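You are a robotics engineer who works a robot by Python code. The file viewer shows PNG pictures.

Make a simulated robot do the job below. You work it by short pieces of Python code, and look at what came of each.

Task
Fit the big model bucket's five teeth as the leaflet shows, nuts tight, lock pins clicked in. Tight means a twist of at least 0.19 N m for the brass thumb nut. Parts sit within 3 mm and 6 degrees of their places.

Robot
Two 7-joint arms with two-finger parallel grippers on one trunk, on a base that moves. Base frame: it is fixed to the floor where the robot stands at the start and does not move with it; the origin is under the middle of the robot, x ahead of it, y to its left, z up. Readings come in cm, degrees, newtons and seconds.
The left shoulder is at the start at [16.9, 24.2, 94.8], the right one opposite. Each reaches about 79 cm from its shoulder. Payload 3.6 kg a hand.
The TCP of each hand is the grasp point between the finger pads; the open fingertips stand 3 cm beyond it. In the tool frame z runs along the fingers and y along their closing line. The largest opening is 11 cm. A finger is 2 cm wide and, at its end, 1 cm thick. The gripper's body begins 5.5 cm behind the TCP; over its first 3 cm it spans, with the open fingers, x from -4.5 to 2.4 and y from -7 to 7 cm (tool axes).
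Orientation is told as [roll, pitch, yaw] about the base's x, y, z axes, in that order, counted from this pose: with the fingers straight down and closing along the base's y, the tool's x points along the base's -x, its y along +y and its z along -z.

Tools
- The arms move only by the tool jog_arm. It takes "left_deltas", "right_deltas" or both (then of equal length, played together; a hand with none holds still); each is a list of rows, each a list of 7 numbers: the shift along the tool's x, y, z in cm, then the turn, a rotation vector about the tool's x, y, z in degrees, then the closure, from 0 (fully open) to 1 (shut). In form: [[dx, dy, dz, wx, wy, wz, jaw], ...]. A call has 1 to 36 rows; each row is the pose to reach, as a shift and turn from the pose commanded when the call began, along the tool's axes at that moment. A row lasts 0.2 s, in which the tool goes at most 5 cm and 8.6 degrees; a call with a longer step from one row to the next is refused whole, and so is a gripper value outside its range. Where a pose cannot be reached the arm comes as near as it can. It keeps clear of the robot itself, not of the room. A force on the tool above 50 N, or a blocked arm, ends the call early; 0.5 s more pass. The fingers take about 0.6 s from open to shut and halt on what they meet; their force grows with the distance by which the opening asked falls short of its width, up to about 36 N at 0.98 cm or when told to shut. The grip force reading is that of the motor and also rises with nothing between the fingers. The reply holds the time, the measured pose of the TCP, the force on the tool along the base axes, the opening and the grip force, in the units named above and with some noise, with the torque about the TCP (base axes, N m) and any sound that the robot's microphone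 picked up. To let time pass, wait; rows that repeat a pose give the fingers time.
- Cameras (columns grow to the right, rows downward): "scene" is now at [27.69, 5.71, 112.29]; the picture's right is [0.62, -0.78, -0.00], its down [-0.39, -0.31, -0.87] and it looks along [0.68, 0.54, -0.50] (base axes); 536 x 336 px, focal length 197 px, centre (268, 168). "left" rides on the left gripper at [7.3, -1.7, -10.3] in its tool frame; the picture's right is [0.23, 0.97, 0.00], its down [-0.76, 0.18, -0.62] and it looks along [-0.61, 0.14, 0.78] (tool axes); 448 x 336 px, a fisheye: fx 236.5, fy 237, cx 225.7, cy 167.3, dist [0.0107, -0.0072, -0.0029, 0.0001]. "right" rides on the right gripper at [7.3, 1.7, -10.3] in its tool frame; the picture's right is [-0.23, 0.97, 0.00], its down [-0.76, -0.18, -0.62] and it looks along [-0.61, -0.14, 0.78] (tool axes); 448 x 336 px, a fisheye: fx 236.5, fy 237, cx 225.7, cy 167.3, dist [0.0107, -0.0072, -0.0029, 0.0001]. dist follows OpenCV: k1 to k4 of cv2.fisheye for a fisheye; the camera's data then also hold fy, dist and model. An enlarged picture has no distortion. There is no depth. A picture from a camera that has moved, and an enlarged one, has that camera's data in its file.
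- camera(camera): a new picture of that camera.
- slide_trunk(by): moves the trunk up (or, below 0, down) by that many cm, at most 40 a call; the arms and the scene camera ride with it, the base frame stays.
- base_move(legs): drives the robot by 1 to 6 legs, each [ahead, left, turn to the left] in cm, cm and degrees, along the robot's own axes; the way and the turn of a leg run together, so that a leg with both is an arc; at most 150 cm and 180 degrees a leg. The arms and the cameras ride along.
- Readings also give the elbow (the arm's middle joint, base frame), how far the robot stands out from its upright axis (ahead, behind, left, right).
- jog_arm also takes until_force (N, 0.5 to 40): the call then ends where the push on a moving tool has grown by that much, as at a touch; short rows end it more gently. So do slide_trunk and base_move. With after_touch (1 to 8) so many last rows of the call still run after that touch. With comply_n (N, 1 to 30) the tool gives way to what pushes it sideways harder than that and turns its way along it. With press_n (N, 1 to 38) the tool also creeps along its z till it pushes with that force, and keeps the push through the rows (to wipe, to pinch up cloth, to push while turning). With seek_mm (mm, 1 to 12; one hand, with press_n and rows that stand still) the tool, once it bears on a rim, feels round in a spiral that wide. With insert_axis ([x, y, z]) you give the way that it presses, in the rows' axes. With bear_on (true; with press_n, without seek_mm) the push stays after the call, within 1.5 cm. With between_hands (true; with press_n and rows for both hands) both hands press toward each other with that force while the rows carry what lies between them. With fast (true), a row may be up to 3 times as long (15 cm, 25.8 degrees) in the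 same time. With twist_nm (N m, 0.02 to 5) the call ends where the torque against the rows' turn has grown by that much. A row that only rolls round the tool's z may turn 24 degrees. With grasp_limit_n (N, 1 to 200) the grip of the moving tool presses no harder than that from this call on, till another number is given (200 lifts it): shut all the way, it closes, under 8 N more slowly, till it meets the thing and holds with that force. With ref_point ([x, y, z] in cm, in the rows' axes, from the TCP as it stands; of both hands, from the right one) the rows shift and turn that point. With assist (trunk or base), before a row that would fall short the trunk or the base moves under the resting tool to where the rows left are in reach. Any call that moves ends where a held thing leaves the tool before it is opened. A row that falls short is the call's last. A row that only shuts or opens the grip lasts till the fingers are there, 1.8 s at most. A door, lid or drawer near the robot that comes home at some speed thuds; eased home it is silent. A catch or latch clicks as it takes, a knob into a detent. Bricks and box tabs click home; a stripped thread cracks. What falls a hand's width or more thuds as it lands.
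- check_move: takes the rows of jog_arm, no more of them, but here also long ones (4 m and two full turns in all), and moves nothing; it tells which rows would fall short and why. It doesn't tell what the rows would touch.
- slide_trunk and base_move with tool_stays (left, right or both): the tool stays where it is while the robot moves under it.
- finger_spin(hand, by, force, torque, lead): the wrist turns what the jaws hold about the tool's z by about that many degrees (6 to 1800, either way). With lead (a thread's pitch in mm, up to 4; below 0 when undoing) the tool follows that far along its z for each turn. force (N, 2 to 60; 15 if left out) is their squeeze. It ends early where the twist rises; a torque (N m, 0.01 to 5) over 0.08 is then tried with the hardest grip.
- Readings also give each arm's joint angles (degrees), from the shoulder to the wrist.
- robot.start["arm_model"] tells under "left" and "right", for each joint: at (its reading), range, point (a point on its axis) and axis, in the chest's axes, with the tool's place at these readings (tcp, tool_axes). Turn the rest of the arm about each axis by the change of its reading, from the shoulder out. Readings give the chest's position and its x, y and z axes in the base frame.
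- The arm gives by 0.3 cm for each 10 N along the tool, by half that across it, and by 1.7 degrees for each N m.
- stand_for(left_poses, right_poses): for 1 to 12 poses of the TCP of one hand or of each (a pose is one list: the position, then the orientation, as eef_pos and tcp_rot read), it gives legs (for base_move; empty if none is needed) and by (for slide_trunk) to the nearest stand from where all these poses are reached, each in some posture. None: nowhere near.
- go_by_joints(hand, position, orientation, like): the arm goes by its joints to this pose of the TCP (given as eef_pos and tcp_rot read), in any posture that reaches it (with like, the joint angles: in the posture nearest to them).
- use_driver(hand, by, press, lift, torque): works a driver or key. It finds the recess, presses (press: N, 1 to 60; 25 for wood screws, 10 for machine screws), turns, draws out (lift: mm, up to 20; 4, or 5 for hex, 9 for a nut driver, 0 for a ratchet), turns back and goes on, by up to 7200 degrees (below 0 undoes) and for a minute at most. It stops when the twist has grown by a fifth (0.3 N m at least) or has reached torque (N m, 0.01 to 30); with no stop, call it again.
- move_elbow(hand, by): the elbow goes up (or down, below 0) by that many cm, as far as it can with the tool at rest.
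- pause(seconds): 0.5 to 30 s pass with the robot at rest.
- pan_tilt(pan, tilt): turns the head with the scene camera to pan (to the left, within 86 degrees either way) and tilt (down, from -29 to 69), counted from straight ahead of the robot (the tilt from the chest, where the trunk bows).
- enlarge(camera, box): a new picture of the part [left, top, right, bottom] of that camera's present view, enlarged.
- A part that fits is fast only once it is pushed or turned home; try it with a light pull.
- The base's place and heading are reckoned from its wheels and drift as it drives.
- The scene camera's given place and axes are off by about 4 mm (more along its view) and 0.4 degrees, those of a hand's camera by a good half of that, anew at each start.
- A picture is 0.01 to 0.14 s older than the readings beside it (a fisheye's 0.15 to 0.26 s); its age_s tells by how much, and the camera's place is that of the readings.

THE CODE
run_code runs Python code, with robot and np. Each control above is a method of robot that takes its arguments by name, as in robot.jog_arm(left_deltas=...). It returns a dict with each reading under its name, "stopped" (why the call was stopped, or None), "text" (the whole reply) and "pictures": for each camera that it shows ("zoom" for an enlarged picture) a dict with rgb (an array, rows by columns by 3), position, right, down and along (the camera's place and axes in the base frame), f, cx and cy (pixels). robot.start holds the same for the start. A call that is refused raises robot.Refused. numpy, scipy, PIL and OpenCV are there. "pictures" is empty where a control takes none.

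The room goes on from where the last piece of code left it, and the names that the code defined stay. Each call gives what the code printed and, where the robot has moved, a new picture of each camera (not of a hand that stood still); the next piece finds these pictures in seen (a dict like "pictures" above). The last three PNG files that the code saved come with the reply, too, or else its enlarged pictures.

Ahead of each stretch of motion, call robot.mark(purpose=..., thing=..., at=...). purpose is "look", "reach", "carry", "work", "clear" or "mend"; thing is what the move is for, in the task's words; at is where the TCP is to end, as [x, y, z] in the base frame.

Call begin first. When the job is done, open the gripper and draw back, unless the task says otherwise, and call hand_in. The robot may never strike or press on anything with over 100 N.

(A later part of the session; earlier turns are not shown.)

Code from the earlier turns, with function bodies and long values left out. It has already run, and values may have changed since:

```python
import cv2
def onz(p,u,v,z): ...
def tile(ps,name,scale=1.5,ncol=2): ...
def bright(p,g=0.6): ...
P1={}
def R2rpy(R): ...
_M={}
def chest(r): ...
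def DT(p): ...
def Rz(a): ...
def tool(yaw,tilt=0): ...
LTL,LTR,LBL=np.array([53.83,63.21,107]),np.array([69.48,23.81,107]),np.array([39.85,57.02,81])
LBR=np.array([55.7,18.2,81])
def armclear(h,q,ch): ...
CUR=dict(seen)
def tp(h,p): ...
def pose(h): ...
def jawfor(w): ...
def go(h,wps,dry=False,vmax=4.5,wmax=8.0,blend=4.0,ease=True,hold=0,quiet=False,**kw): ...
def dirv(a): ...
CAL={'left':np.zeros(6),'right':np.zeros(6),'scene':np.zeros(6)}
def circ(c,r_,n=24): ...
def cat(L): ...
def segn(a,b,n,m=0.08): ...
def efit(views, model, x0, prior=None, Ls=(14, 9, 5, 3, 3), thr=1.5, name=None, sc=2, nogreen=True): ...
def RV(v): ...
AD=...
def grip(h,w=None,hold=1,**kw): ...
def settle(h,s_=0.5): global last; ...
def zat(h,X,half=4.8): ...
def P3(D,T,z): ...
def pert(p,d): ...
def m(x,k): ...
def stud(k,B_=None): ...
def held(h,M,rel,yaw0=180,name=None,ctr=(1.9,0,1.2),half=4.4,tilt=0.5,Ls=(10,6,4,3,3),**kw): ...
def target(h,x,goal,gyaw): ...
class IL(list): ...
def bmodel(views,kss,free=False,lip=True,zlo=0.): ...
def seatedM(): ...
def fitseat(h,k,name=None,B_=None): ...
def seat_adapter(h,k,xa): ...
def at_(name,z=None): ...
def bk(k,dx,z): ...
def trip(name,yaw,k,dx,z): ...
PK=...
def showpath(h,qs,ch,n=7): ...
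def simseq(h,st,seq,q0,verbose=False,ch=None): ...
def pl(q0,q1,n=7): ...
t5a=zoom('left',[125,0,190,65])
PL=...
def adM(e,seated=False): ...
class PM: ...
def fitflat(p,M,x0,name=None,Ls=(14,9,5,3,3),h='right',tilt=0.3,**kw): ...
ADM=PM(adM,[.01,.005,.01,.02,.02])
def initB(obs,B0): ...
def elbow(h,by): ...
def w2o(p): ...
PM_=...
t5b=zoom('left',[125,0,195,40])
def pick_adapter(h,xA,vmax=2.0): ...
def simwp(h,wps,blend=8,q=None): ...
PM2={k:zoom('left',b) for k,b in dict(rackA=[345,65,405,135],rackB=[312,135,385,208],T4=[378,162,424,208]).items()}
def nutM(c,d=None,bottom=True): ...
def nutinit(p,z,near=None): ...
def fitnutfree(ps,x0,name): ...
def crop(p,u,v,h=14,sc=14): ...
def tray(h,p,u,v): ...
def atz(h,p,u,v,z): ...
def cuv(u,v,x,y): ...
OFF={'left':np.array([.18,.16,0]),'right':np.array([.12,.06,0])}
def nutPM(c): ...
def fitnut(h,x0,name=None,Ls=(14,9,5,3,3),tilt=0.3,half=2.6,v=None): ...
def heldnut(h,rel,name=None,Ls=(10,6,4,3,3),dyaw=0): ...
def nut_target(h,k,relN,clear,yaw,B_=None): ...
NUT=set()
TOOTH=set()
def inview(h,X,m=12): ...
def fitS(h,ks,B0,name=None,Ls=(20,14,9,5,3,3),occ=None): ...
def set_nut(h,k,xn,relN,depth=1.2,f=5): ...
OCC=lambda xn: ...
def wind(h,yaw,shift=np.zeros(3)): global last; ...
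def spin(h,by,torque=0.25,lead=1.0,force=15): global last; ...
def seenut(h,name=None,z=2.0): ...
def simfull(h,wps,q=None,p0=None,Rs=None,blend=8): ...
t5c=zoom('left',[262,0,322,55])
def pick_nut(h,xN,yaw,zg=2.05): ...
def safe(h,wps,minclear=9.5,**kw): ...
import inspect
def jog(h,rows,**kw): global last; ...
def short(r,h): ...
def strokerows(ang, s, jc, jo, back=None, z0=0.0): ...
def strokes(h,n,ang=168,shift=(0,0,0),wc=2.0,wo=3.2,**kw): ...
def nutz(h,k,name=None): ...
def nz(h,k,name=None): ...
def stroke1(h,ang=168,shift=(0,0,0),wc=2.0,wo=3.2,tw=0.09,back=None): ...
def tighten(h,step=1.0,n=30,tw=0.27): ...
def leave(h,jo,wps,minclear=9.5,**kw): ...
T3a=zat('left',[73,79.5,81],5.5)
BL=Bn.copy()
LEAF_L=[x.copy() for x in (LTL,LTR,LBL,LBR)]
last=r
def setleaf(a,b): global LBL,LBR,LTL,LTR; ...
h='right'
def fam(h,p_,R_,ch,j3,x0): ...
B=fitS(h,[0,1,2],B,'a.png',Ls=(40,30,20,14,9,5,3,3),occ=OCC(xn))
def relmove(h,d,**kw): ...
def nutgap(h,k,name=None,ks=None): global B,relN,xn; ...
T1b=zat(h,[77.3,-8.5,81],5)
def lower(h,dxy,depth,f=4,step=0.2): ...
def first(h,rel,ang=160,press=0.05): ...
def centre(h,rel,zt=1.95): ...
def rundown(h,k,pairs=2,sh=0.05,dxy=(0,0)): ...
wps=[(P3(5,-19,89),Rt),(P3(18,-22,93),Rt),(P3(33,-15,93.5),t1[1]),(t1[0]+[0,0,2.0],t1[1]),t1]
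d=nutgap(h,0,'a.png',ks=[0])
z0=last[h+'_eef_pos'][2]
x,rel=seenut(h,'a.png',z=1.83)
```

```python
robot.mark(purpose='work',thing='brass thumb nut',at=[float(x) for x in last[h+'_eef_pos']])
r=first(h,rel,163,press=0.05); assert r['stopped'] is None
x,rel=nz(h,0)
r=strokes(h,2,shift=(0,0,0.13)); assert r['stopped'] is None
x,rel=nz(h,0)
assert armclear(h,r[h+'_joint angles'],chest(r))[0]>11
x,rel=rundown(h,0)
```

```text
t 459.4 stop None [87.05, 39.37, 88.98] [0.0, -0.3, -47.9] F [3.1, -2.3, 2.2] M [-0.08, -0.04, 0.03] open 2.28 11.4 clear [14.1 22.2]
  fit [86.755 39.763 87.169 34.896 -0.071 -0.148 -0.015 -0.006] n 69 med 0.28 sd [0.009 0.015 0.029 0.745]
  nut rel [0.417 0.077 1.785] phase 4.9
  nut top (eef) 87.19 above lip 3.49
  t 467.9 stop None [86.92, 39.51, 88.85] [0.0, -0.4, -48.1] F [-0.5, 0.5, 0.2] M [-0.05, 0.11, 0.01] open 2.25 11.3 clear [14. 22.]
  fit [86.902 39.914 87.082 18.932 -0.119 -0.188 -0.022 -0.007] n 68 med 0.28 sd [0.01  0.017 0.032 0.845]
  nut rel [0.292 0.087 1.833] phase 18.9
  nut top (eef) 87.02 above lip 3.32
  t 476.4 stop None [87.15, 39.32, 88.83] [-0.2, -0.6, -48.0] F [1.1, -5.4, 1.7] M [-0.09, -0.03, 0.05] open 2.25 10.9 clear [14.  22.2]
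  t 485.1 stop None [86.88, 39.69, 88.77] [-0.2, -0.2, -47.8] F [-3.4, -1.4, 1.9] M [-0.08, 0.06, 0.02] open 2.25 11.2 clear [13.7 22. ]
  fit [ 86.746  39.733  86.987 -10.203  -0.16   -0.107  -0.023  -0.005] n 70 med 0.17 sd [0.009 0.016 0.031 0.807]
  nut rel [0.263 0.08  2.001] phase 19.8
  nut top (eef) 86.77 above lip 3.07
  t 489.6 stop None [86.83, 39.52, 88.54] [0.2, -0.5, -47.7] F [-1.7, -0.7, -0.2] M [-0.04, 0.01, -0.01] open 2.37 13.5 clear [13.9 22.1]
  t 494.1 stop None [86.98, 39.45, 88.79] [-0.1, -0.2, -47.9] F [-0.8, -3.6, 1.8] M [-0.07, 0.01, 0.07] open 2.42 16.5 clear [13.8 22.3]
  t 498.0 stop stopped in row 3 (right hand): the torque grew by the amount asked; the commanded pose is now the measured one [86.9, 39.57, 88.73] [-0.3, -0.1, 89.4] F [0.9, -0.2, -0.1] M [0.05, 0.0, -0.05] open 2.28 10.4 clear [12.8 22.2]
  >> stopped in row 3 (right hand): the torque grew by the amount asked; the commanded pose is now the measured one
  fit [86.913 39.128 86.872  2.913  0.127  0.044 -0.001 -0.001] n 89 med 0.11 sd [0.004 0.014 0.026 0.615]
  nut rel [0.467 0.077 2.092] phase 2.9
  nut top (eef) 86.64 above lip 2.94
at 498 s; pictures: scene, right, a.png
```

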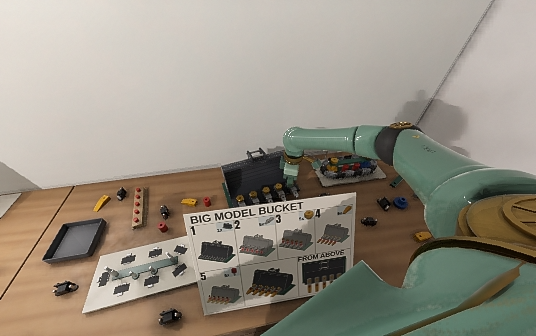

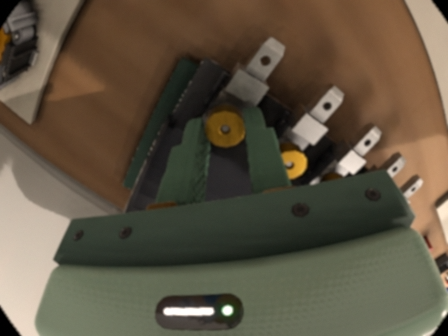

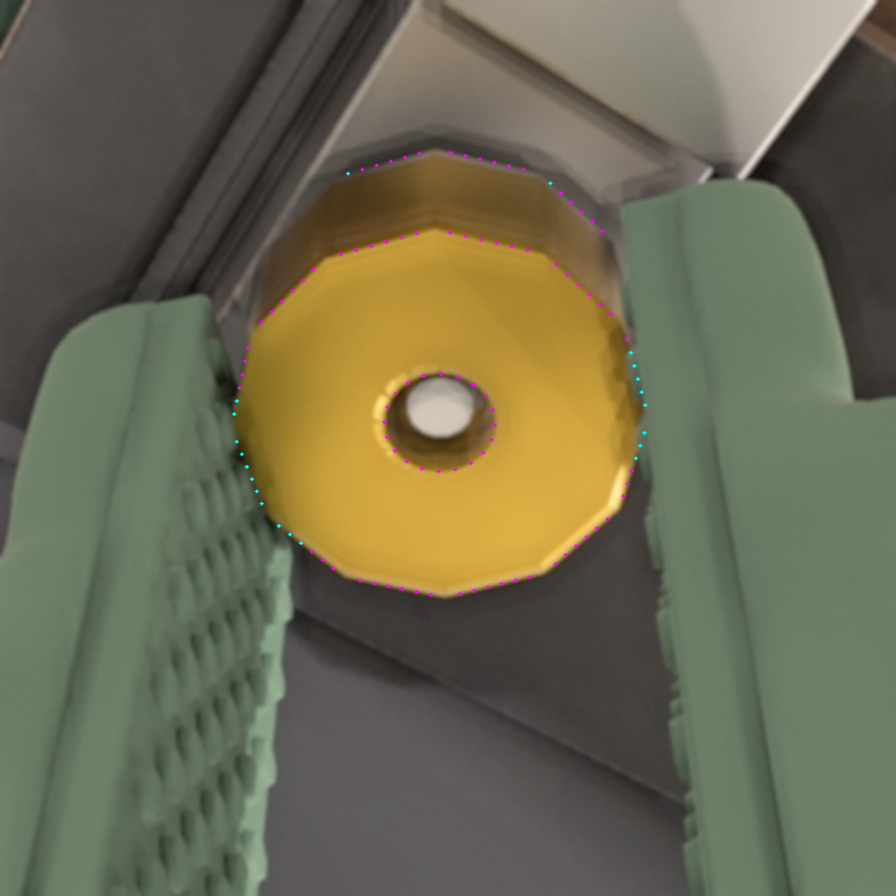

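```python
r=tighten(h,n=25)
x,rel=nz(h,0)
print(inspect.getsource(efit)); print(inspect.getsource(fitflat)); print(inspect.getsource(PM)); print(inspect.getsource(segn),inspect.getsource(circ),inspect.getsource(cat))
```

```text
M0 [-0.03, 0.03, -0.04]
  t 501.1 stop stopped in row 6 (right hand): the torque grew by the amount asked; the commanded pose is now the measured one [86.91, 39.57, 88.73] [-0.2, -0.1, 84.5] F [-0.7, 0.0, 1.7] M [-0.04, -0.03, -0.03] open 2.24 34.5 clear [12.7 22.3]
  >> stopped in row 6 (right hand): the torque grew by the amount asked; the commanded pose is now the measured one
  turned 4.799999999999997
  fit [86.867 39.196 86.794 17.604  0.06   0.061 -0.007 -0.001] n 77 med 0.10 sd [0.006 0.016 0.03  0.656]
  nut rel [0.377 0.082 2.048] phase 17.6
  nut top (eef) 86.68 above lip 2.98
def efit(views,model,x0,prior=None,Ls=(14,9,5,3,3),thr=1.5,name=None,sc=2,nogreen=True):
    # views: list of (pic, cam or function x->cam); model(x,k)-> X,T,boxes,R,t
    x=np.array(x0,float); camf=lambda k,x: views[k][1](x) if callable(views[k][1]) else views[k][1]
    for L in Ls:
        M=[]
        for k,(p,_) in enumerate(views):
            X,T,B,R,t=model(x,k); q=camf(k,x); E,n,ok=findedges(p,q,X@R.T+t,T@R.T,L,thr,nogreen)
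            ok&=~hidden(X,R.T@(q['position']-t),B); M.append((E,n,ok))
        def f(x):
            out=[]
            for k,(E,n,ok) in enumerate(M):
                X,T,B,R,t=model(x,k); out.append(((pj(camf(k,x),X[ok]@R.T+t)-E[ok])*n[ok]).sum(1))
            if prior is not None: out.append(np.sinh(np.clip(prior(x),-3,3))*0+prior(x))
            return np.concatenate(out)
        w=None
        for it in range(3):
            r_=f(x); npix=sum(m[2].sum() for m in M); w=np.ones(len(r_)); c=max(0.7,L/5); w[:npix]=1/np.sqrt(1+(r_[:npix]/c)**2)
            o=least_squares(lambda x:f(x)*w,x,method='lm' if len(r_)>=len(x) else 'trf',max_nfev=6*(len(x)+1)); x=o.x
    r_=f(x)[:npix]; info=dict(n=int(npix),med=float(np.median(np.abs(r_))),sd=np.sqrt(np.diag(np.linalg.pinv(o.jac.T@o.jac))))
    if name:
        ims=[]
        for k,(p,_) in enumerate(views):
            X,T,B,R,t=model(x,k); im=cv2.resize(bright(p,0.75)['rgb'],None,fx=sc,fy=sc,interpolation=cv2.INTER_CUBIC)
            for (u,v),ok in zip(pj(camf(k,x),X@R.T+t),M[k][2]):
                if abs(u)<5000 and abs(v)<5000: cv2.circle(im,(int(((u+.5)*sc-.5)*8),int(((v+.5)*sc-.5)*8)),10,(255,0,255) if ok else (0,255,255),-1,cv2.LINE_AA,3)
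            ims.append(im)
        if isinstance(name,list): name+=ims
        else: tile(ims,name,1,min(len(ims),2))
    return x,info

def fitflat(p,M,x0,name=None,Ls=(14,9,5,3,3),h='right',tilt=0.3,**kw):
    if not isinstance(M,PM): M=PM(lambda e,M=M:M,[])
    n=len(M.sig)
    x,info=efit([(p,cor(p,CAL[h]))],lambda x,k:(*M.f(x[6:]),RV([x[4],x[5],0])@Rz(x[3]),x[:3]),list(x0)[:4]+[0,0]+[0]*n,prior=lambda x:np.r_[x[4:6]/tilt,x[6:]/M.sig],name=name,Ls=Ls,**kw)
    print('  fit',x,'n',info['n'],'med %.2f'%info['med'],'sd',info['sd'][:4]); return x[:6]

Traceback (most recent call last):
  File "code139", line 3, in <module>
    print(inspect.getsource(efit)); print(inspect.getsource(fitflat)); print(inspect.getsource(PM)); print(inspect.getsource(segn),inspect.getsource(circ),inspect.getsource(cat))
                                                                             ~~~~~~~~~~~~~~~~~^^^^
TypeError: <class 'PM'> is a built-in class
at 501 s; pictures: scene, right, 894_zoom.png
```

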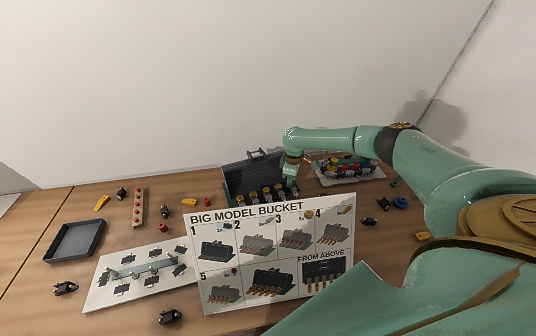

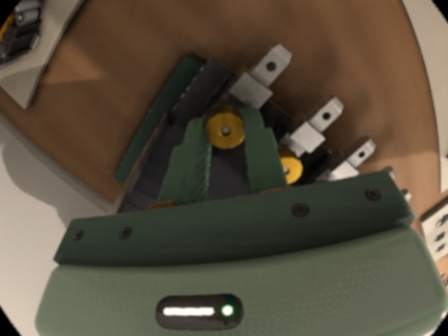

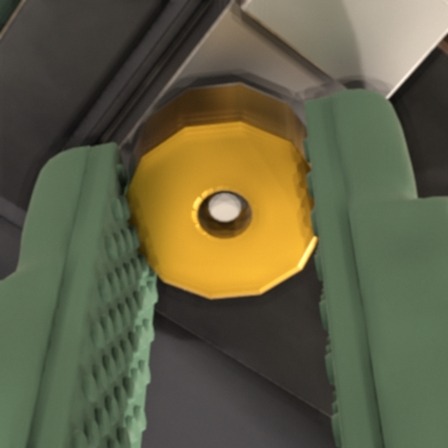

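```python
NUT.add(0)
print(CAL, ADM.sig)
TV=dict(T1=PK['T1'],T2=PK['T2'],T3=PL['T3'],T3a=T3a,T1b=T1b,t5a=t5a,t5b=t5b,t5c=t5c,T4=PM_['T4'],T5=PM_['T5'],T4b=PM2['T4'],n5=P1['n5'])
tile([bright(v,0.75) for v in TV.values()],'a.png',scale=0.75,ncol=4)
```

```text
{'left': array([0., 0., 0., 0., 0., 0.]), 'right': array([0., 0., 0., 0., 0., 0.]), 'scene': array([0., 0., 0., 0., 0., 0.])} [0.01  0.005 0.01  0.02  0.02 ]
at 501 s; pictures: a.png
```

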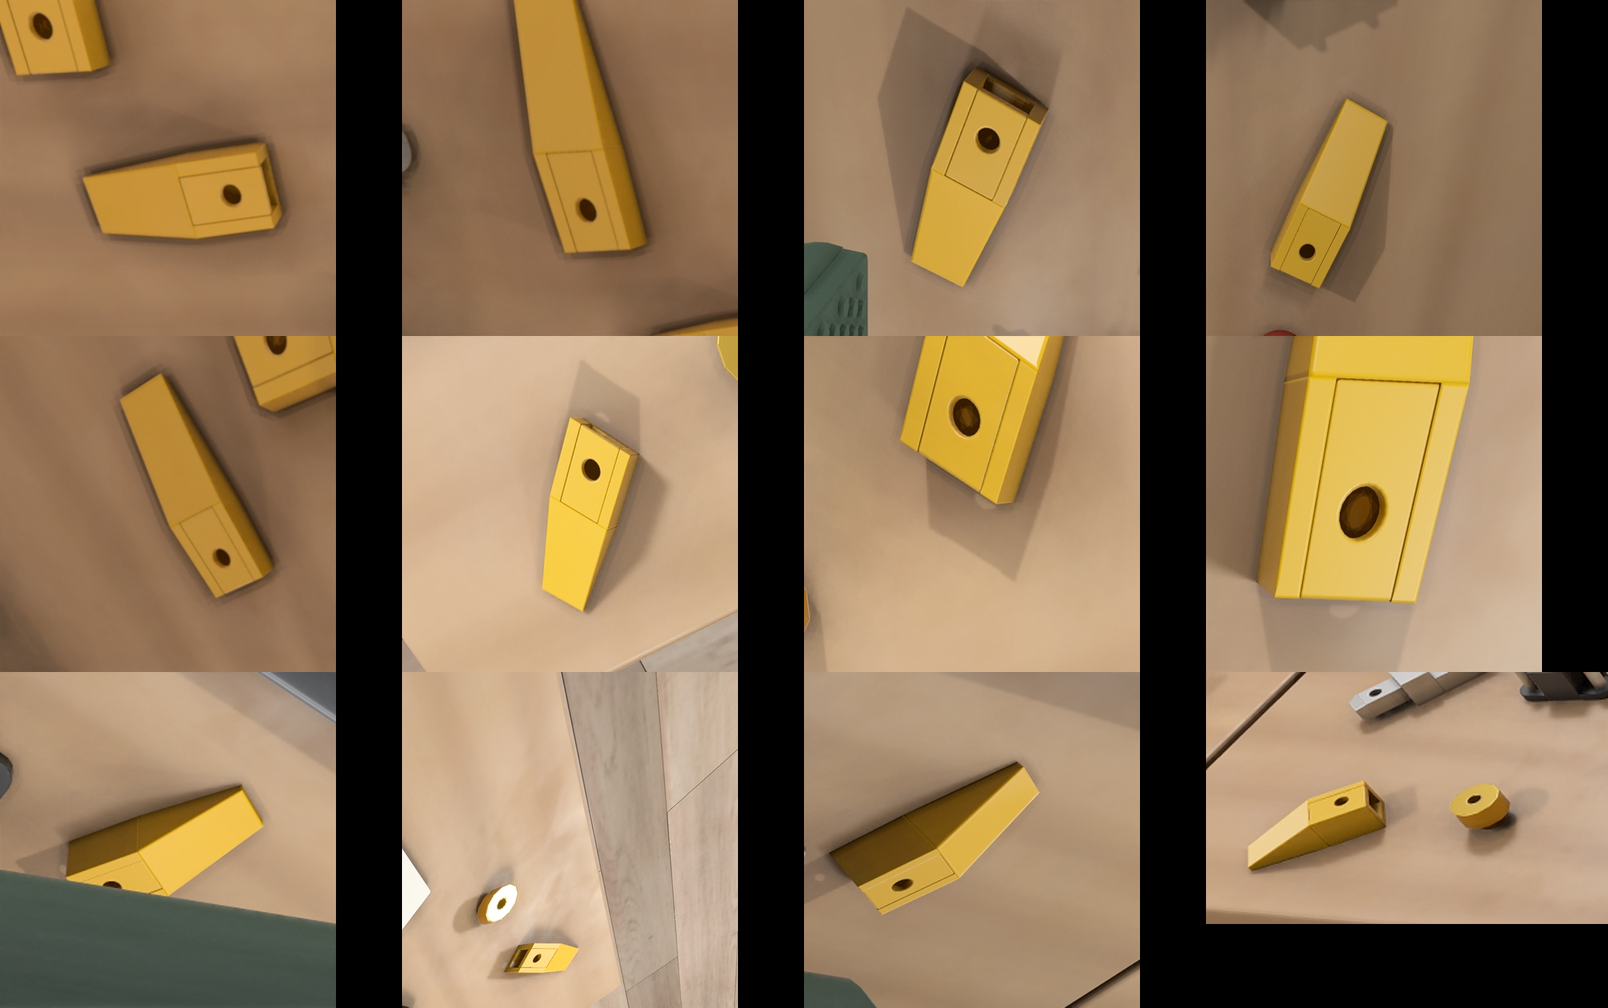

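```python
TD=dict(w=1.1,H=1.8,Lb=2.9,L=6.8,wt=0.8,z0=0.02,z1=0.2,xh=1.2,rh=0.33,ws=0.75,s0=0.36,s1=1.44)
def toothM(c,d,hole=True,lines=False):
    w,H,Lb,L,wt,z0,z1=[d[k] for k in ('w','H','Lb','L','wt','z0','z1')]
    V=np.array([[0,-w,0],[0,w,0],[0,w,H],[0,-w,H],[Lb,-w,0],[Lb,w,0],[Lb,w,H],[Lb,-w,H],[L,-wt,z0],[L,wt,z0],[L,wt,z1],[L,-wt,z1]],float)
    F=[(0,1,2,3),(3,2,6,7),(1,5,6,2),(0,3,7,4),(0,4,5,1),(7,6,10,11),(5,9,10,6),(4,7,11,8),(4,8,9,5),(8,11,10,9)]
    ctr=np.array([2.5,0,0.8]); vis=[]
    for f in F:
        P=V0[list(f)]; n=np.cross(P[2]-P[0],P[3]-P[1]); n/=np.linalg.norm(n); n*=np.sign(n@(P.mean(0)-ctr)); u=c-P.mean(0); vis.append(n@u/np.linalg.norm(u))
    E={}
    for i,f in enumerate(F):
        for a,b in zip(f,f[1:]+f[:1]): E.setdefault((min(a,b),max(a,b)),[]).append(i)
    out=[]
    for (a,b),fs in E.items():
        v=sorted(vis[i] for i in fs)
        if v[1]<0.02: continue
        if 0<v[0]<0.1 : continue
        if (a,b) in ((4,7),(5,6),(8,11),(9,10)) or ((a,b)==(10,11) and v[0]>0): continue
        out.append(segn(V[a],V[b],int(np.linalg.norm(V0[a]-V0[b])*5)+2))
    if hole: out.append(circ([d['xh'],0,H],d['rh'],20))
    if vis[0]>0.2:
        ws,s0,s1=d['ws'],d['s0'],d['s1']; out+=[segn([0,-ws,s0],[0,ws,s0],8),segn([0,-ws,s1],[0,ws,s1],8),segn([0,-ws,s0],[0,-ws,s1],5),segn([0,ws,s0],[0,ws,s1],5)]
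    X,T=cat(out); return X,T,[]
d_=TD; V0=np.array([[0,-1.1,0],[0,1.1,0],[0,1.1,1.8],[0,-1.1,1.8],[2.9,-1.1,0],[2.9,1.1,0],[2.9,1.1,1.8],[2.9,-1.1,1.8],[6.8,-.8,0],[6.8,.8,0],[6.8,.8,.2],[6.8,-.8,.2]])
def tinit(p,hole,tip,z=80.0):
    a=onz(p,*hole,z+1.8); b=onz(p,*tip,z+0.15); y=np.degrees(np.arctan2(b[1]-a[1],b[0]-a[0])); o=a-1.2*dirv(y); print('  hole-tip',np.linalg.norm((b-a)[:2])); return np.r_[o[:2],z,y]
clk=dict(T1=((309,259),(124,272)),T3=((245,185),(179,365)),T3a=((135,335),(215,147)),T1b=((296,295),(189,67)),t5a=((252,177),(216,353)),T4b=((131,284),(303,141)),n5=((180,172),(57,249)))
vs=[TV[k] for k in clk]; X0=[tinit(TV[k],*clk[k]) for k in clk]; keys=list(TD)
cs=[Rz(-x_[3])@(v['position']-x_[:3]) for v,x_ in zip(vs,X0)]
def m(x,k):
    d=dict(zip(keys,x[:12])); p=x[12+4*k:16+4*k]; return (*toothM(cs[k],d),Rz(p[3]),p[:3])
xx=np.r_[list(TD.values()),np.concatenate(X0)]
ims=[]
xx,info=efit([(v,v) for v in vs],m,xx,prior=lambda x:np.r_[(x[:12]-list(TD.values()))/0.3,(x[14::4]-80.05)/0.05],Ls=(12,8,5,3,3),name=ims,sc=1)
print(dict(zip(keys,xx[:12].round(3))),info['n'],info['med']); print(xx[12:].reshape(-1,4)); print(info['sd'][:12]); tile(ims,'a.png',scale=0.9,ncol=4)
```

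```text
hole-tip 5.370645018282519
  hole-tip 5.400816298280068
  hole-tip 5.210248254066367
  hole-tip 5.314990912641887
  hole-tip 5.374028013967199
  hole-tip 5.347823652779701
  hole-tip 5.339269126166491
{'w': np.float64(1.147), 'H': np.float64(1.796), 'Lb': np.float64(2.666), 'L': np.float64(6.437), 'wt': np.float64(0.9), 'z0': np.float64(0.014), 'z1': np.float64(0.311), 'xh': np.float64(1.147), 'rh': np.float64(0.329), 'ws': np.float64(0.741), 's0': np.float64(0.007), 's1': np.float64(1.459)} 1341 0.20684675218014065
[[ 75.77   -5.944  80.068 -60.8  ]
 [ 71.835  75.068  80.049  90.043]
 [ 71.948  75.803  79.981  89.033]
 [ 76.109  -6.156  80.068 -60.758]
 [ 25.369  97.173  80.049 151.32 ]
 [ 66.025 111.557  80.039 178.796]
 [ 24.396  98.722  80.066 152.427]]
[0.002 0.007 0.005 0.009 0.003 0.019 0.015 0.005 0.003 0.007 0.02  0.019]
Traceback (most recent call last):
  File "code141", line 34, in <module>
    print(dict(zip(keys,xx[:12].round(3))),info['n'],info['med']); print(xx[12:].reshape(-1,4)); print(info['sd'][:12]); tile(ims,'a.png',scale=0.9,ncol=4)
                                                                                                                         ~~~~^^^^^^^^^^^^^^^^^^^^^^^^^^^^^^
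  File "code7", line 5, in tile
    h=max(i.shape[0] for i in ims); w=max(i.shape[1] for i in ims)
ValueError: max() iterable argument is empty
at 501 s; pictures: none, as the robot has not moved
```

```python
ims=IL(); xx[10]=0.35
xx,info=efit([(v,v) for v in vs],m,xx,prior=lambda x:np.r_[(x[:12]-list(TD.values()))/0.3,(x[14::4]-80.05)/0.05],Ls=(3,2,2),name=ims,sc=1)
print(dict(zip(keys,[float(v) for v in xx[:12].round(3)])),info['n'],info['med']); tile(ims,'a.png',scale=0.9,ncol=4)
a=bright(TV['T3'],0.5)['rgb'][70:200,190:340]; b=bright(TV['n5'],0.5)['rgb'][130:230,170:270]
tile([cv2.resize(a,None,fx=5,fy=5,interpolation=cv2.INTER_CUBIC),cv2.resize(b,None,fx=6.5,fy=6.5,interpolation=cv2.INTER_CUBIC)],'b.png',scale=1)
```

```text
{'w': 1.147, 'H': 1.796, 'Lb': 2.661, 'L': 6.433, 'wt': 0.899, 'z0': 0.015, 'z1': 0.314, 'xh': 1.145, 'rh': 0.333, 'ws': 0.744, 's0': 0.344, 's1': 1.456} 1317 0.19582694052620786
at 501 s; pictures: a.png, b.png
```

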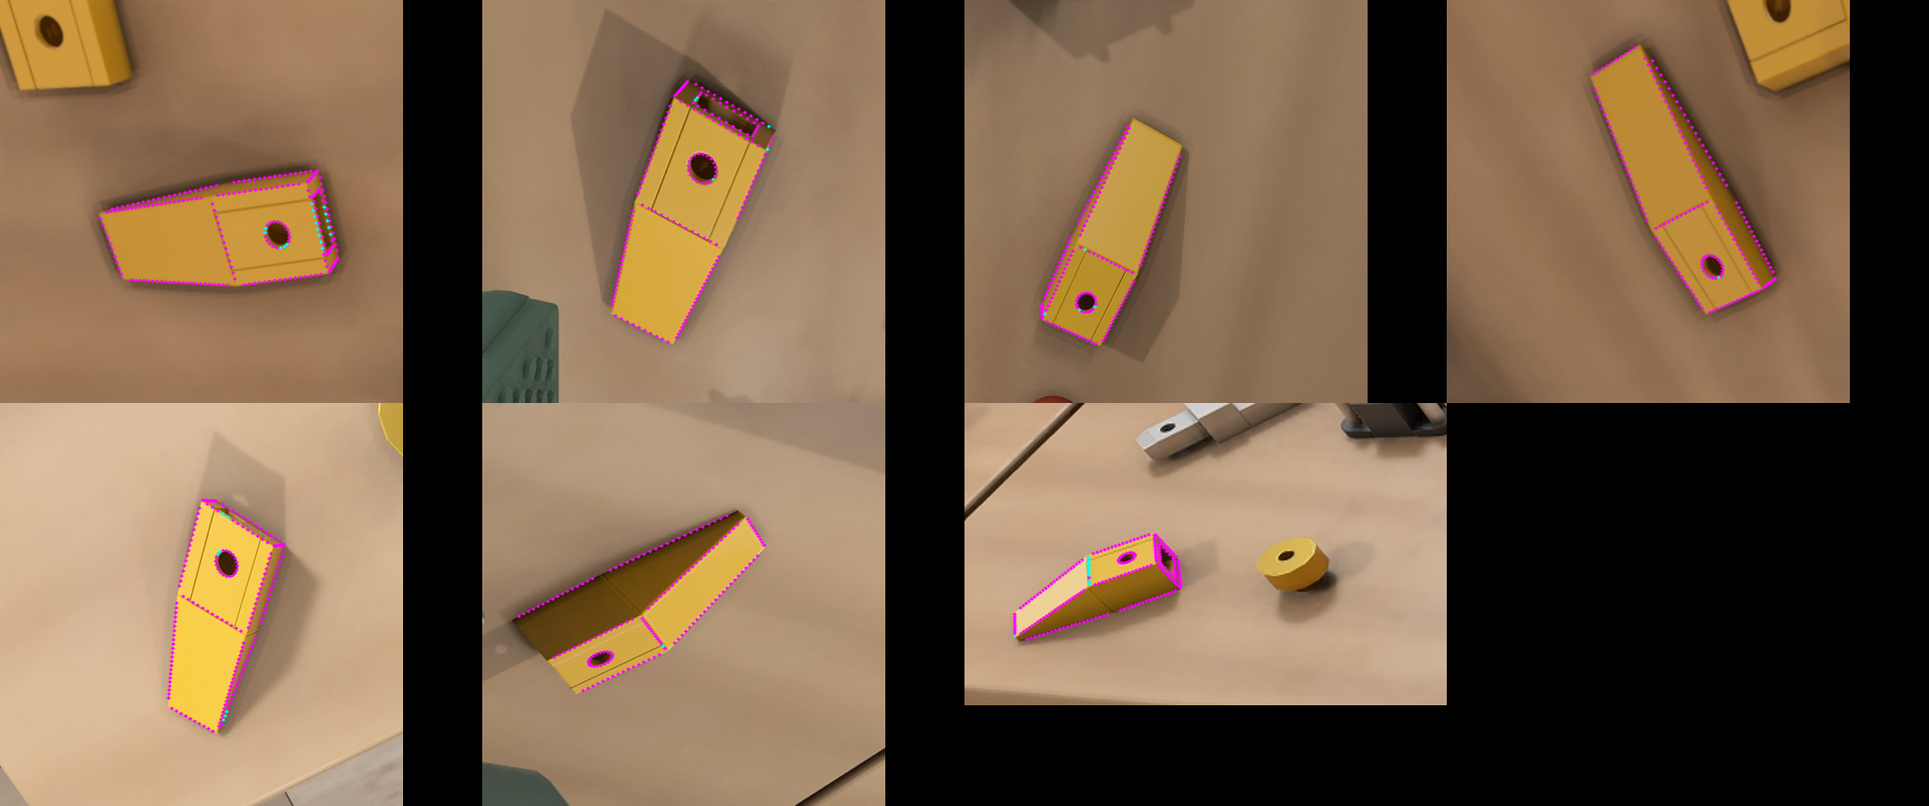

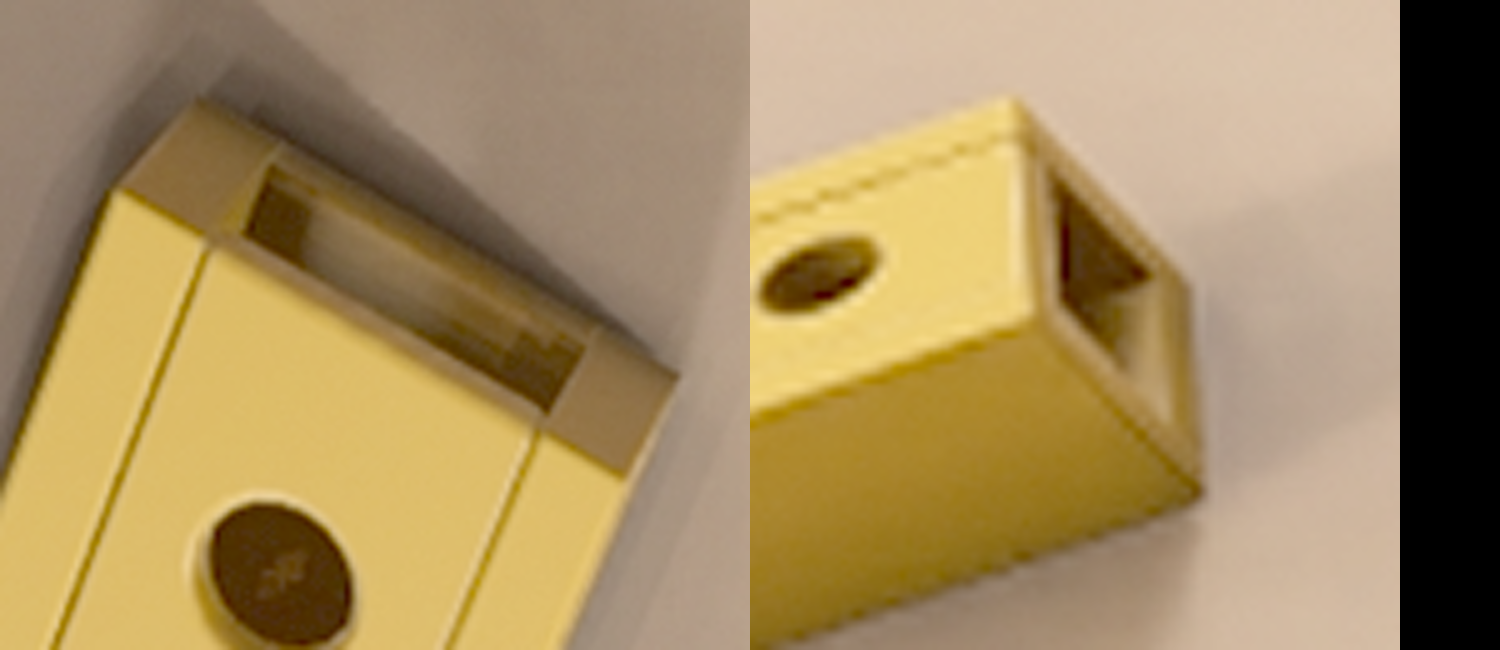

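```python
TD.update(w=1.15,H=1.8,Lb=2.66,L=6.44,wt=0.9,z0=0.015,z1=0.31,xh=1.15,rh=0.333,ws=0.745,s0=0.345,s1=1.455)
print(AD)
ch=chest(last)
for k in (0,1,2):
    for dd in (7.9,4.75):
        p_=stud(k)-dirv(B[3])*dd+[0,0,3.25]
        print('R',k,dd,[(j3,)+tuple(float(v) for v in fam('right',p_,tool(B[3]),ch,j3,[63,33,64,95,-87,64])[3]) for j3 in (-120,-105,-90,-75)],fam('right',p_,tool(B[3]),ch,-100,[63,33,64,95,-87,64])[0].round())
cur=[LTL,LTR,LBL,LBR]; LTL,LTR,LBL,LBR=LEAF_L
chL=(np.array([23.87,40.0,124.42]),np.array([[0.9554,-0.2772,-0.1012],[0.2787,0.9604,0.0001],[0.0972,-0.0283,0.9949]]).T)
for k,dd,z in [(2,7.9,3.25),(3,7.9,3.25),(4,7.9,3.25),(4,4.75,3.25)]+[(k,4.6,5.0) for k in range(5)]:
    p_=stud(k,BL)-dirv(BL[3])*dd+[0,0,z]
    print('L',k,dd,[(j3,)+tuple(float(v) for v in fam('left',p_,tool(BL[3]),chL,j3,[72,43,82,102,-93,120])[3]) for j3 in (-125,-110,-95,-80)],fam('left',p_,tool(BL[3]),chL,-105,[72,43,82,102,-93,120])[0].round())
LTL,LTR,LBL,LBR=cur
print(_M['left'][5].T,_M['right'][5].T)
```

```text
{'xt': -2.205, 'xc0': 1.8, 'xc1': 3.405, 'xh': 4.6, 'xn': 5.41, 'xtip': 6.01, 'w': 1.11, 'wn': 0.71, 'wt': 0.51, 'hs': 1.2, 'hc': 1.8, 'hn': 1.4, 'ht': 1.25, 'r1': 0.348, 'r2': 0.31}
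R 0 7.9 [(-120, 11.9, 14.5), (-105, 10.8, 14.5), (-90, 9.8, 14.5), (-75, 8.6, 14.5)] [  69.   57. -100.   88.   95.  -69.   64.]
R 0 4.75 [(-120, 13.7, 17.6), (-105, 12.4, 17.6), (-90, 11.1, 17.6), (-75, 9.6, 17.6)] [  70.   53. -100.   80.   99.  -70.   59.]
R 1 7.9 [(-120, 11.7, 13.4), (-105, 10.6, 13.4), (-90, 9.0, 13.4), (-75, 7.2, 13.4)] [  69.   52. -100.   90.   93.  -72.   73.]
R 1 4.75 [(-120, 13.6, 16.5), (-105, 12.1, 16.5), (-90, 10.2, 16.5), (-75, 8.1, 16.5)] [  70.   48. -100.   81.   97.  -72.   67.]
R 2 7.9 [(-120, 11.3, 12.3), (-105, 10.3, 12.3), (-90, 8.6, 12.3), (-75, 6.0, 12.3)] [  69.   45. -100.   89.   92.  -75.   80.]
R 2 4.75 [(-120, 13.3, 15.3), (-105, 12.0, 15.3), (-90, 9.6, 15.3), (-75, 6.8, 15.3)] [  71.   41. -100.   81.   96.  -74.   74.]
L 2 7.9 [(-125, 12.0, 12.0), (-110, 12.0, 12.0), (-95, 11.6, 12.0), (-80, 9.1, 12.0)] [  83.   31. -105.   81.  104.  -80.  128.]
L 3 7.9 [(-125, 10.9, 10.9), (-110, 10.9, 10.9), (-95, 10.9, 10.9), (-80, 10.9, 10.9)] [  82.   40. -105.   94.  100.  -80.  132.]
L 4 7.9 [(-125, 9.7, 9.7), (-110, 9.7, 9.7), (-95, 9.7, 9.7), (-80, 9.7, 9.7)] [  81.   49. -105.  104.   95.  -80.  134.]
L 4 4.75 [(-125, 12.8, 12.8), (-110, 12.8, 12.8), (-95, 12.8, 12.8), (-80, 12.5, 12.8)] [  82.   50. -105.   99.   98.  -78.  127.]
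L 0 4.6 [(-125, 12.7, 17.5), (-110, 11.5, 17.5), (-95, 10.0, 17.5), (-80, 8.5, 17.5)] [  84.    7. -105.   35.  120.  -84.  105.]
L 1 4.6 [(-125, 15.7, 16.4), (-110, 13.6, 16.4), (-95, 11.3, 16.4), (-80, 8.8, 16.4)] [  85.   21. -105.   61.  113.  -81.  116.]
L 2 4.6 [(-125, 15.2, 15.2), (-110, 14.9, 15.2), (-95, 12.8, 15.2), (-80, 10.5, 15.2)] [  85.   32. -105.   78.  108.  -81.  122.]
L 3 4.6 [(-125, 14.1, 14.1), (-110, 14.1, 14.1), (-95, 14.1, 14.1), (-80, 13.4, 14.1)] [  85.   42. -105.   91.  104.  -80.  126.]
L 4 4.6 [(-125, 12.9, 12.9), (-110, 12.9, 12.9), (-95, 12.9, 12.9), (-80, 12.9, 12.9)] [  84.   51. -105.  101.  100.  -80.  128.]
[[ -66.  -23. -147.    2. -164. -164. -172.]
 [ 170.  147.  147.  144.  164.  164.  172.]] [[ -66.  -23. -147.    2. -164. -164. -172.]
 [ 170.  147.  147.  144.  164.  164.  172.]]
at 501 s; pictures: none, as the robot has not moved
```

```python
def toothPM(c,hole=True): return PM(lambda e:toothM(c,dict(TD,w=TD['w']+e[0],wt=TD['wt']+e[0],L=TD['L']+e[1],rh=TD['rh']+e[2]),hole),[.01,.01,.02])
def fittooth(h,x0,name=None,Ls=(14,9,5,3,3),tilt=0.3,v=None):
    v=zat(h,x0[:3]+3.0*dirv(x0[3])+[0,0,0.9],4.3) if v is None else v
    return fitflat(v,toothPM(Rz(-x0[3])@(v['position']-x0[:3])),x0,name=name,h=h,Ls=Ls,tilt=tilt)
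TG=np.array([-1.3,0,3.25])
def toothgrip(h,x):
    Rg=tool(x[3]+180); return x[:3]-Rg@(OFF[h]+TG),Rg
xT=np.array([76.1,-6.16,80.1,-60.8]); gp,Rg=toothgrip(h,xT); hv=gp+[0,0,3.8]
pt,Rt=pose(h)
robot.mark(purpose='reach',thing='yellow tooth',at=list(gp.round(1)))
j4=jawfor(4.2)
r=leave(h,jawfor(3.4),[(pt+[0,0,4.5],Rt,j4),(P3(35,-14,93.5),tool(105),j4),(hv+[0,0,3],Rg,j4),(hv,Rg,j4)],blend=3.5,minclear=11)
settle(h); xT=fittooth(h,xT,'a.png',Ls=(25,18,12,8,5,3,3))
```

```text
plan 15 rows, clear [14.2 16.8] q end [  53.  101. -116.   86.  122.  -31. -100.] every row is in reach
t 505.3 stopped None
  right [76.84, -6.97, 87.2] [-0.2, 0.2, 119.2] F [0.0, 0.8, 0.1] M [0.03, -0.04, -0.01] open 4.22 0.1 
   q [54.3, 101.2, -116.0, 86.1, 121.5, -31.6, -99.7] elbow [62.26, -7.01, 131.28] clear [30.6 30.3]
  >> right joints allow a turn about the tool's z of: [300.0, -80.0]
   exact [76.911 -7.03  87.358] [ -0.185   0.059 119.162] err [ 0.248 -0.005  0.208] [ 0.038 -0.19  -0.038]
  fit [ 76.262  -6.174  80.122 -60.707  -0.106   0.022   0.008   0.     -0.001] n 115 med 0.12 sd [0.01  0.014 0.032 0.118]
at 506 s; pictures: scene, right, a.png
```

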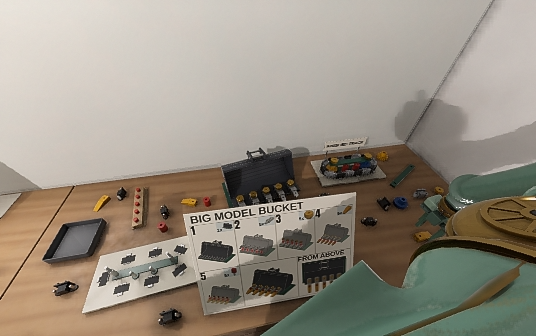

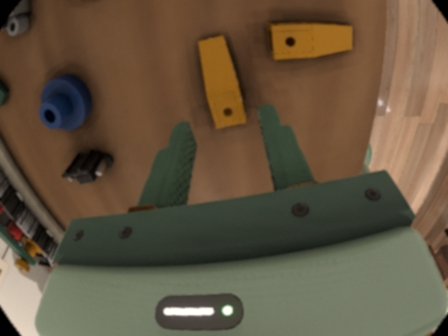

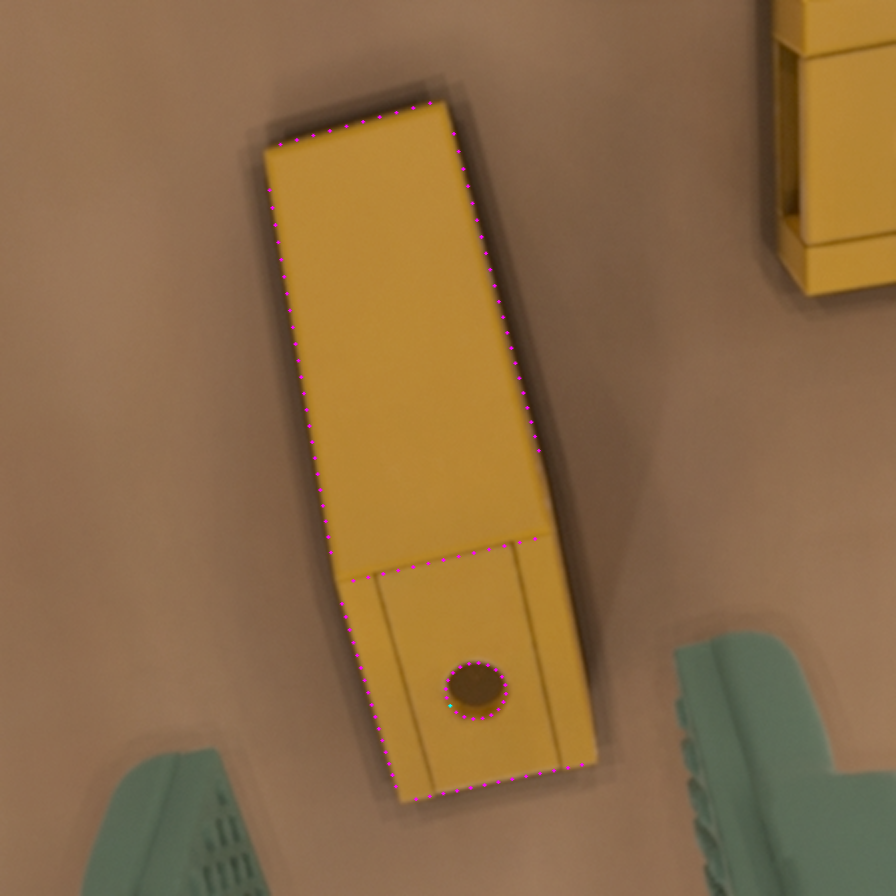

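```python
xT2=tinit(CUR[h],(290,41),(352,38)); xT2=fittooth(h,xT2,None,Ls=(20,14,9,5,3,3))
def pick_tooth(h,xT):
    gp,Rg=toothgrip(h,xT)
    r=go(h,[(gp,Rg)],vmax=2.0); pt,Rt=tp(h,CUR[h])
    x=fittooth(h,xT,'b.png',Ls=(25,18,12,8,5,3,3)); rel=Rt.T@(x[:3]-pt); print('  before grip',rel-OFF[h],'dyaw',(x[3]-R2rpy(Rt)[2])%360-180)
    assert np.linalg.norm((rel-OFF[h]-TG)[:2])<0.5
    r=grip(h,hold=2); assert 2.0<r[h+'_opening']<2.5
    return heldtooth(h,np.r_[rel[0],OFF[h][1],rel[2]],'c.png')
def heldtooth(h,rel,name=None,Ls=(14,9,5,3,3)):
    pt,Rt=tp(h,CUR[h]); x=fittooth(h,np.r_[pt+Rt@rel,R2rpy(Rt)[2]+180],name,Ls=Ls,tilt=1.0); rel=Rt.T@(x[:3]-pt)
    Ro=RV([x[4],x[5],0])@Rz(x[3]); print('  tooth in hand',rel,'dyaw %.2f'%((x[3]-R2rpy(Rt)[2])%360-180),'tip up %.2f roll %.2f'%(np.degrees(Ro[2,0]),np.degrees(Ro[2,1]))); return x,rel
xt,relT=pick_tooth(h,xT)
```

```text
hole-tip 5.465252858061879
  fit [  75.463  -12.918   80.221 -155.267   -0.015    0.208    0.       0.002   -0.004] n 149 med 0.16 sd [0.013 0.006 0.036 0.084]
t 507.1 stopped None
  right [76.85, -6.98, 83.2] [0.0, 0.0, 119.7] F [-0.3, 0.2, 0.4] M [0.0, 0.03, 0.0] open 4.22 0.1 
   q [54.5, 93.1, -123.8, 79.0, 132.7, -24.6, -110.9] elbow [64.59, -5.55, 128.41] clear [30.3 30.3]
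  >> right joints allow a turn about the tool's z of: [280.0, -60.0]
   exact [76.926 -6.991 83.278] [ -0.114   0.039 119.661] err [ 0.099  0.047 -0.094] [ 0.023 -0.119  0.369]
  fit [ 76.276  -6.043  80.025 -60.645  -0.17    0.041   0.009  -0.001   0.002] n 143 med 0.15 sd [0.008 0.015 0.025 0.085]
  before grip [-1.418  0.032  3.253] dyaw -0.3068421051312953
t 507.8 stopped None
  right [76.82, -6.96, 83.16] [0.1, 0.0, 119.7] F [-0.8, 0.1, 1.5] M [-0.01, -0.04, 0.03] open 2.18 36.0 
   q [54.4, 93.0, -123.7, 78.9, 132.7, -24.9, -110.6] elbow [64.68, -4.97, 128.26] clear [30.2 30.3]
  >> right joints allow a turn about the tool's z of: [280.0, -60.0]
   exact [76.883 -6.984 83.099] [  0.108  -0.015 119.692]
  fit [ 76.294  -6.097  80.02  299.826  -0.153   0.457   0.007  -0.002   0.006] n 106 med 0.17 sd [0.016 0.017 0.026 0.182]
  tooth in hand [-1.061  0.066  3.079] dyaw 0.13 tip up -0.09 roll -0.47
at 508 s; pictures: scene, right, b.png, c.png
```

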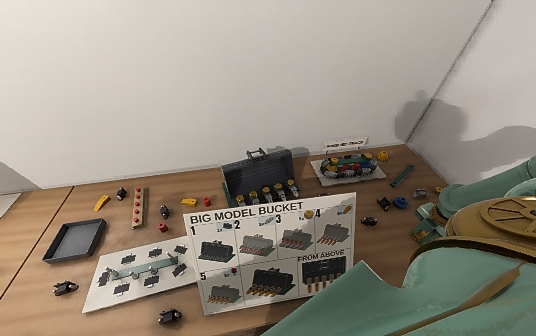

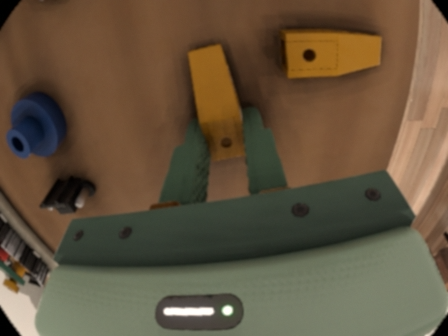

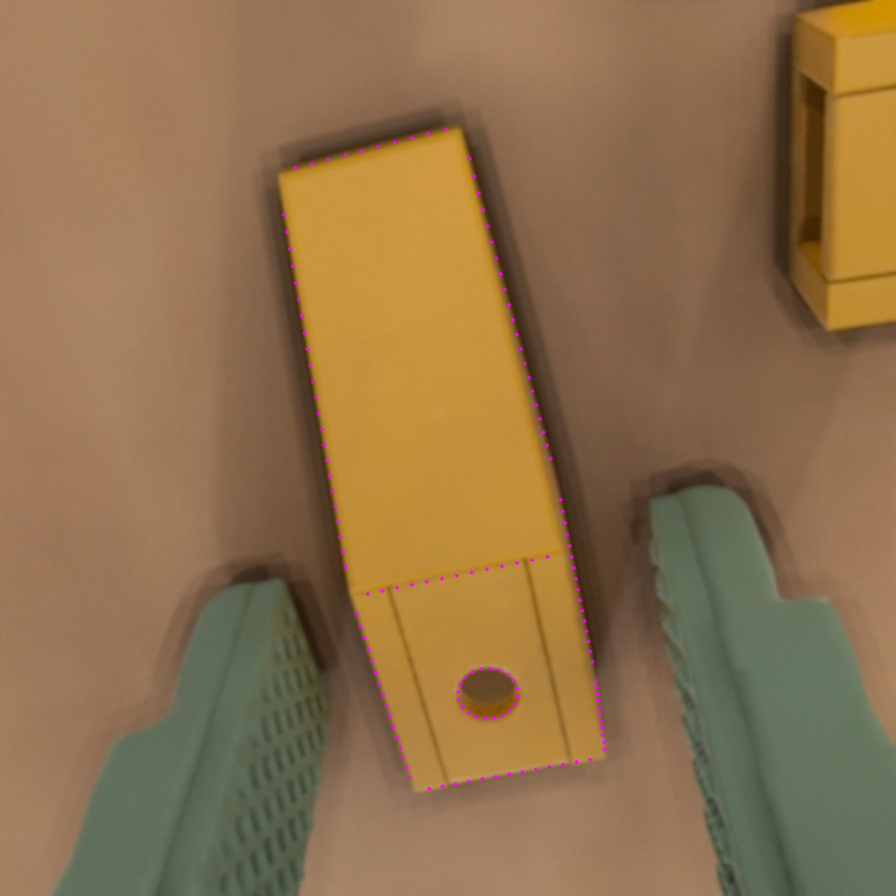

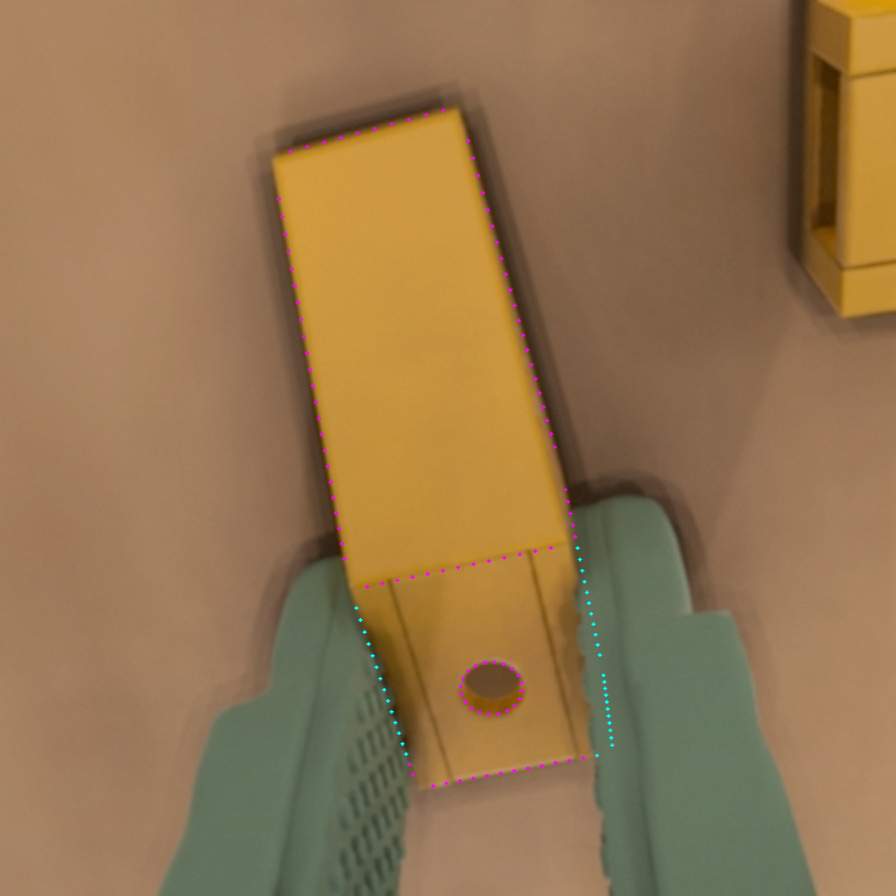

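```python
def tooth_target(h,k,rel,gap,up=0.0,dyaw=0.0):
    Rn=tool(B[3]-dyaw); return stud(k)-dirv(B[3])*(6.01+gap)+[0,0,up]-Rn@rel,Rn
pt,Rt=pose(h); t1=tooth_target(h,1,relT,1.3,0.3)
robot.mark(purpose='carry',thing='yellow tooth',at=list(tooth_target(h,1,relT,-2.56)[0].round(1)))
wps=[(pt+[0,0,6],Rt),(P3(33,-15,92.5),tool(70)),(t1[0]+[0,0,4.5],t1[1]),t1]
go(h,wps,dry=True,blend=3.5); print(DT(t1[0]))
```

```text
plan: rows 15 min clear [ 8.9 12.9] min margin 27 q end [ 63.  52. -91.  91.  91. -77.  74.]
   every row is in reach
[30.589  3.328]
at 508 s; pictures: scene
```

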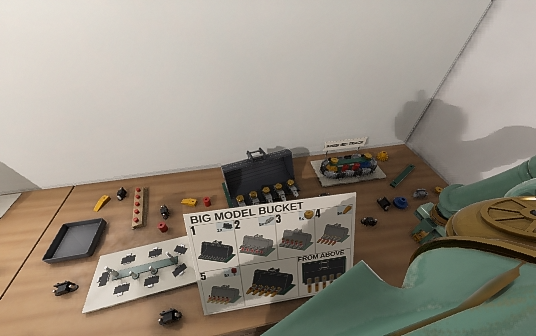

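```python
r=safe(h,wps[:3],blend=3.5,minclear=10.5)
r=elbow(h,4.0)
def toothgap(h,k,name=None,ks=None,Ls=(20,14,9,5,3,3)):
    global B,xt,relT
    settle(h); xt,relT=heldtooth(h,relT,Ls=(8,5,3,3))
    occ=(xt[:3]+1.33*dirv(xt[3])+[0,0,0.9],np.array([1.4,1.2,0.95]))
    B=fitS(h,ks or [kk for kk in (k-1,k,k+1) if 0<=kk<=4 and kk not in TOOTH],B,name,Ls=Ls,occ=occ); o=fitS.offs.get(k,np.zeros(3))
    Rb=Rz(B[3]); tip=stud(k)+Rb@np.array([o[0],o[1],0])-6.01*dirv(B[3]+o[2])
    d=Rb.T@(tip-xt[:3]); dy=(B[3]+o[2]-xt[3])%360-180; print('  nose tip from mouth: ahead %.2f left %.2f up %.2f'%tuple(d),'turn %.2f'%dy); return d,dy
d,dy=toothgap(h,1,'a.png')
```

```text
plan 14 rows, clear [11.3 12.9] q end [ 67.  56. -90.  97.  96. -83.  77.] every row is in reach
t 511.0 stopped None
  right [77.15, 38.95, 91.66] [0.2, 0.0, 34.2] F [0.6, -0.6, -0.5] M [0.0, -0.01, 0.0] open 2.18 36.5 
   q [69.2, 56.1, -92.8, 97.3, 96.1, -81.6, 76.7] elbow [73.51, 12.41, 121.8] clear [11.7 12.9]
  >> right joints allow a turn about the tool's z of: [90.0, -250.0]
   exact [77.178 38.955 91.719] [ 0.199 -0.04  34.232] err [ 0.015 -0.033  0.14 ] [0.187 0.079 0.124]
t 512.0 stopped None
  right [77.16, 38.94, 91.64] [0.2, 0.0, 34.2] F [0.3, -0.1, 0.0] M [0.01, 0.0, 0.01] open 2.18 35.7 
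   q [84.4, 53.9, -114.2, 97.1, 98.8, -69.8, 74.9] elbow [74.21, 14.27, 125.88] clear [13.  12.8]
   exact [77.188 38.952 91.705] [ 0.212 -0.006 34.304]
  fit [ 78.075  39.63   88.624 214.278   0.796  -0.551   0.012  -0.004  -0.01 ] n 103 med 0.12 sd [0.016 0.016 0.028 0.181]
  tooth in hand [-1.106  0.054  3.091] dyaw -0.03 tip up -0.90 roll -0.35
  stations [0, 1, 2] [80.914 48.162 83.656 34.056  0.082  0.051] n 199 med 0.14 sd [0.035 0.025 0.039 0.156] offs [-0.01 -0.02  0.13 -0.02  0.02 -0.11  0.03 -0.    0.41]
  nose tip from mouth: ahead 1.10 left 0.27 up -4.97 turn -0.33
at 513 s; pictures: scene, right, a.png
```

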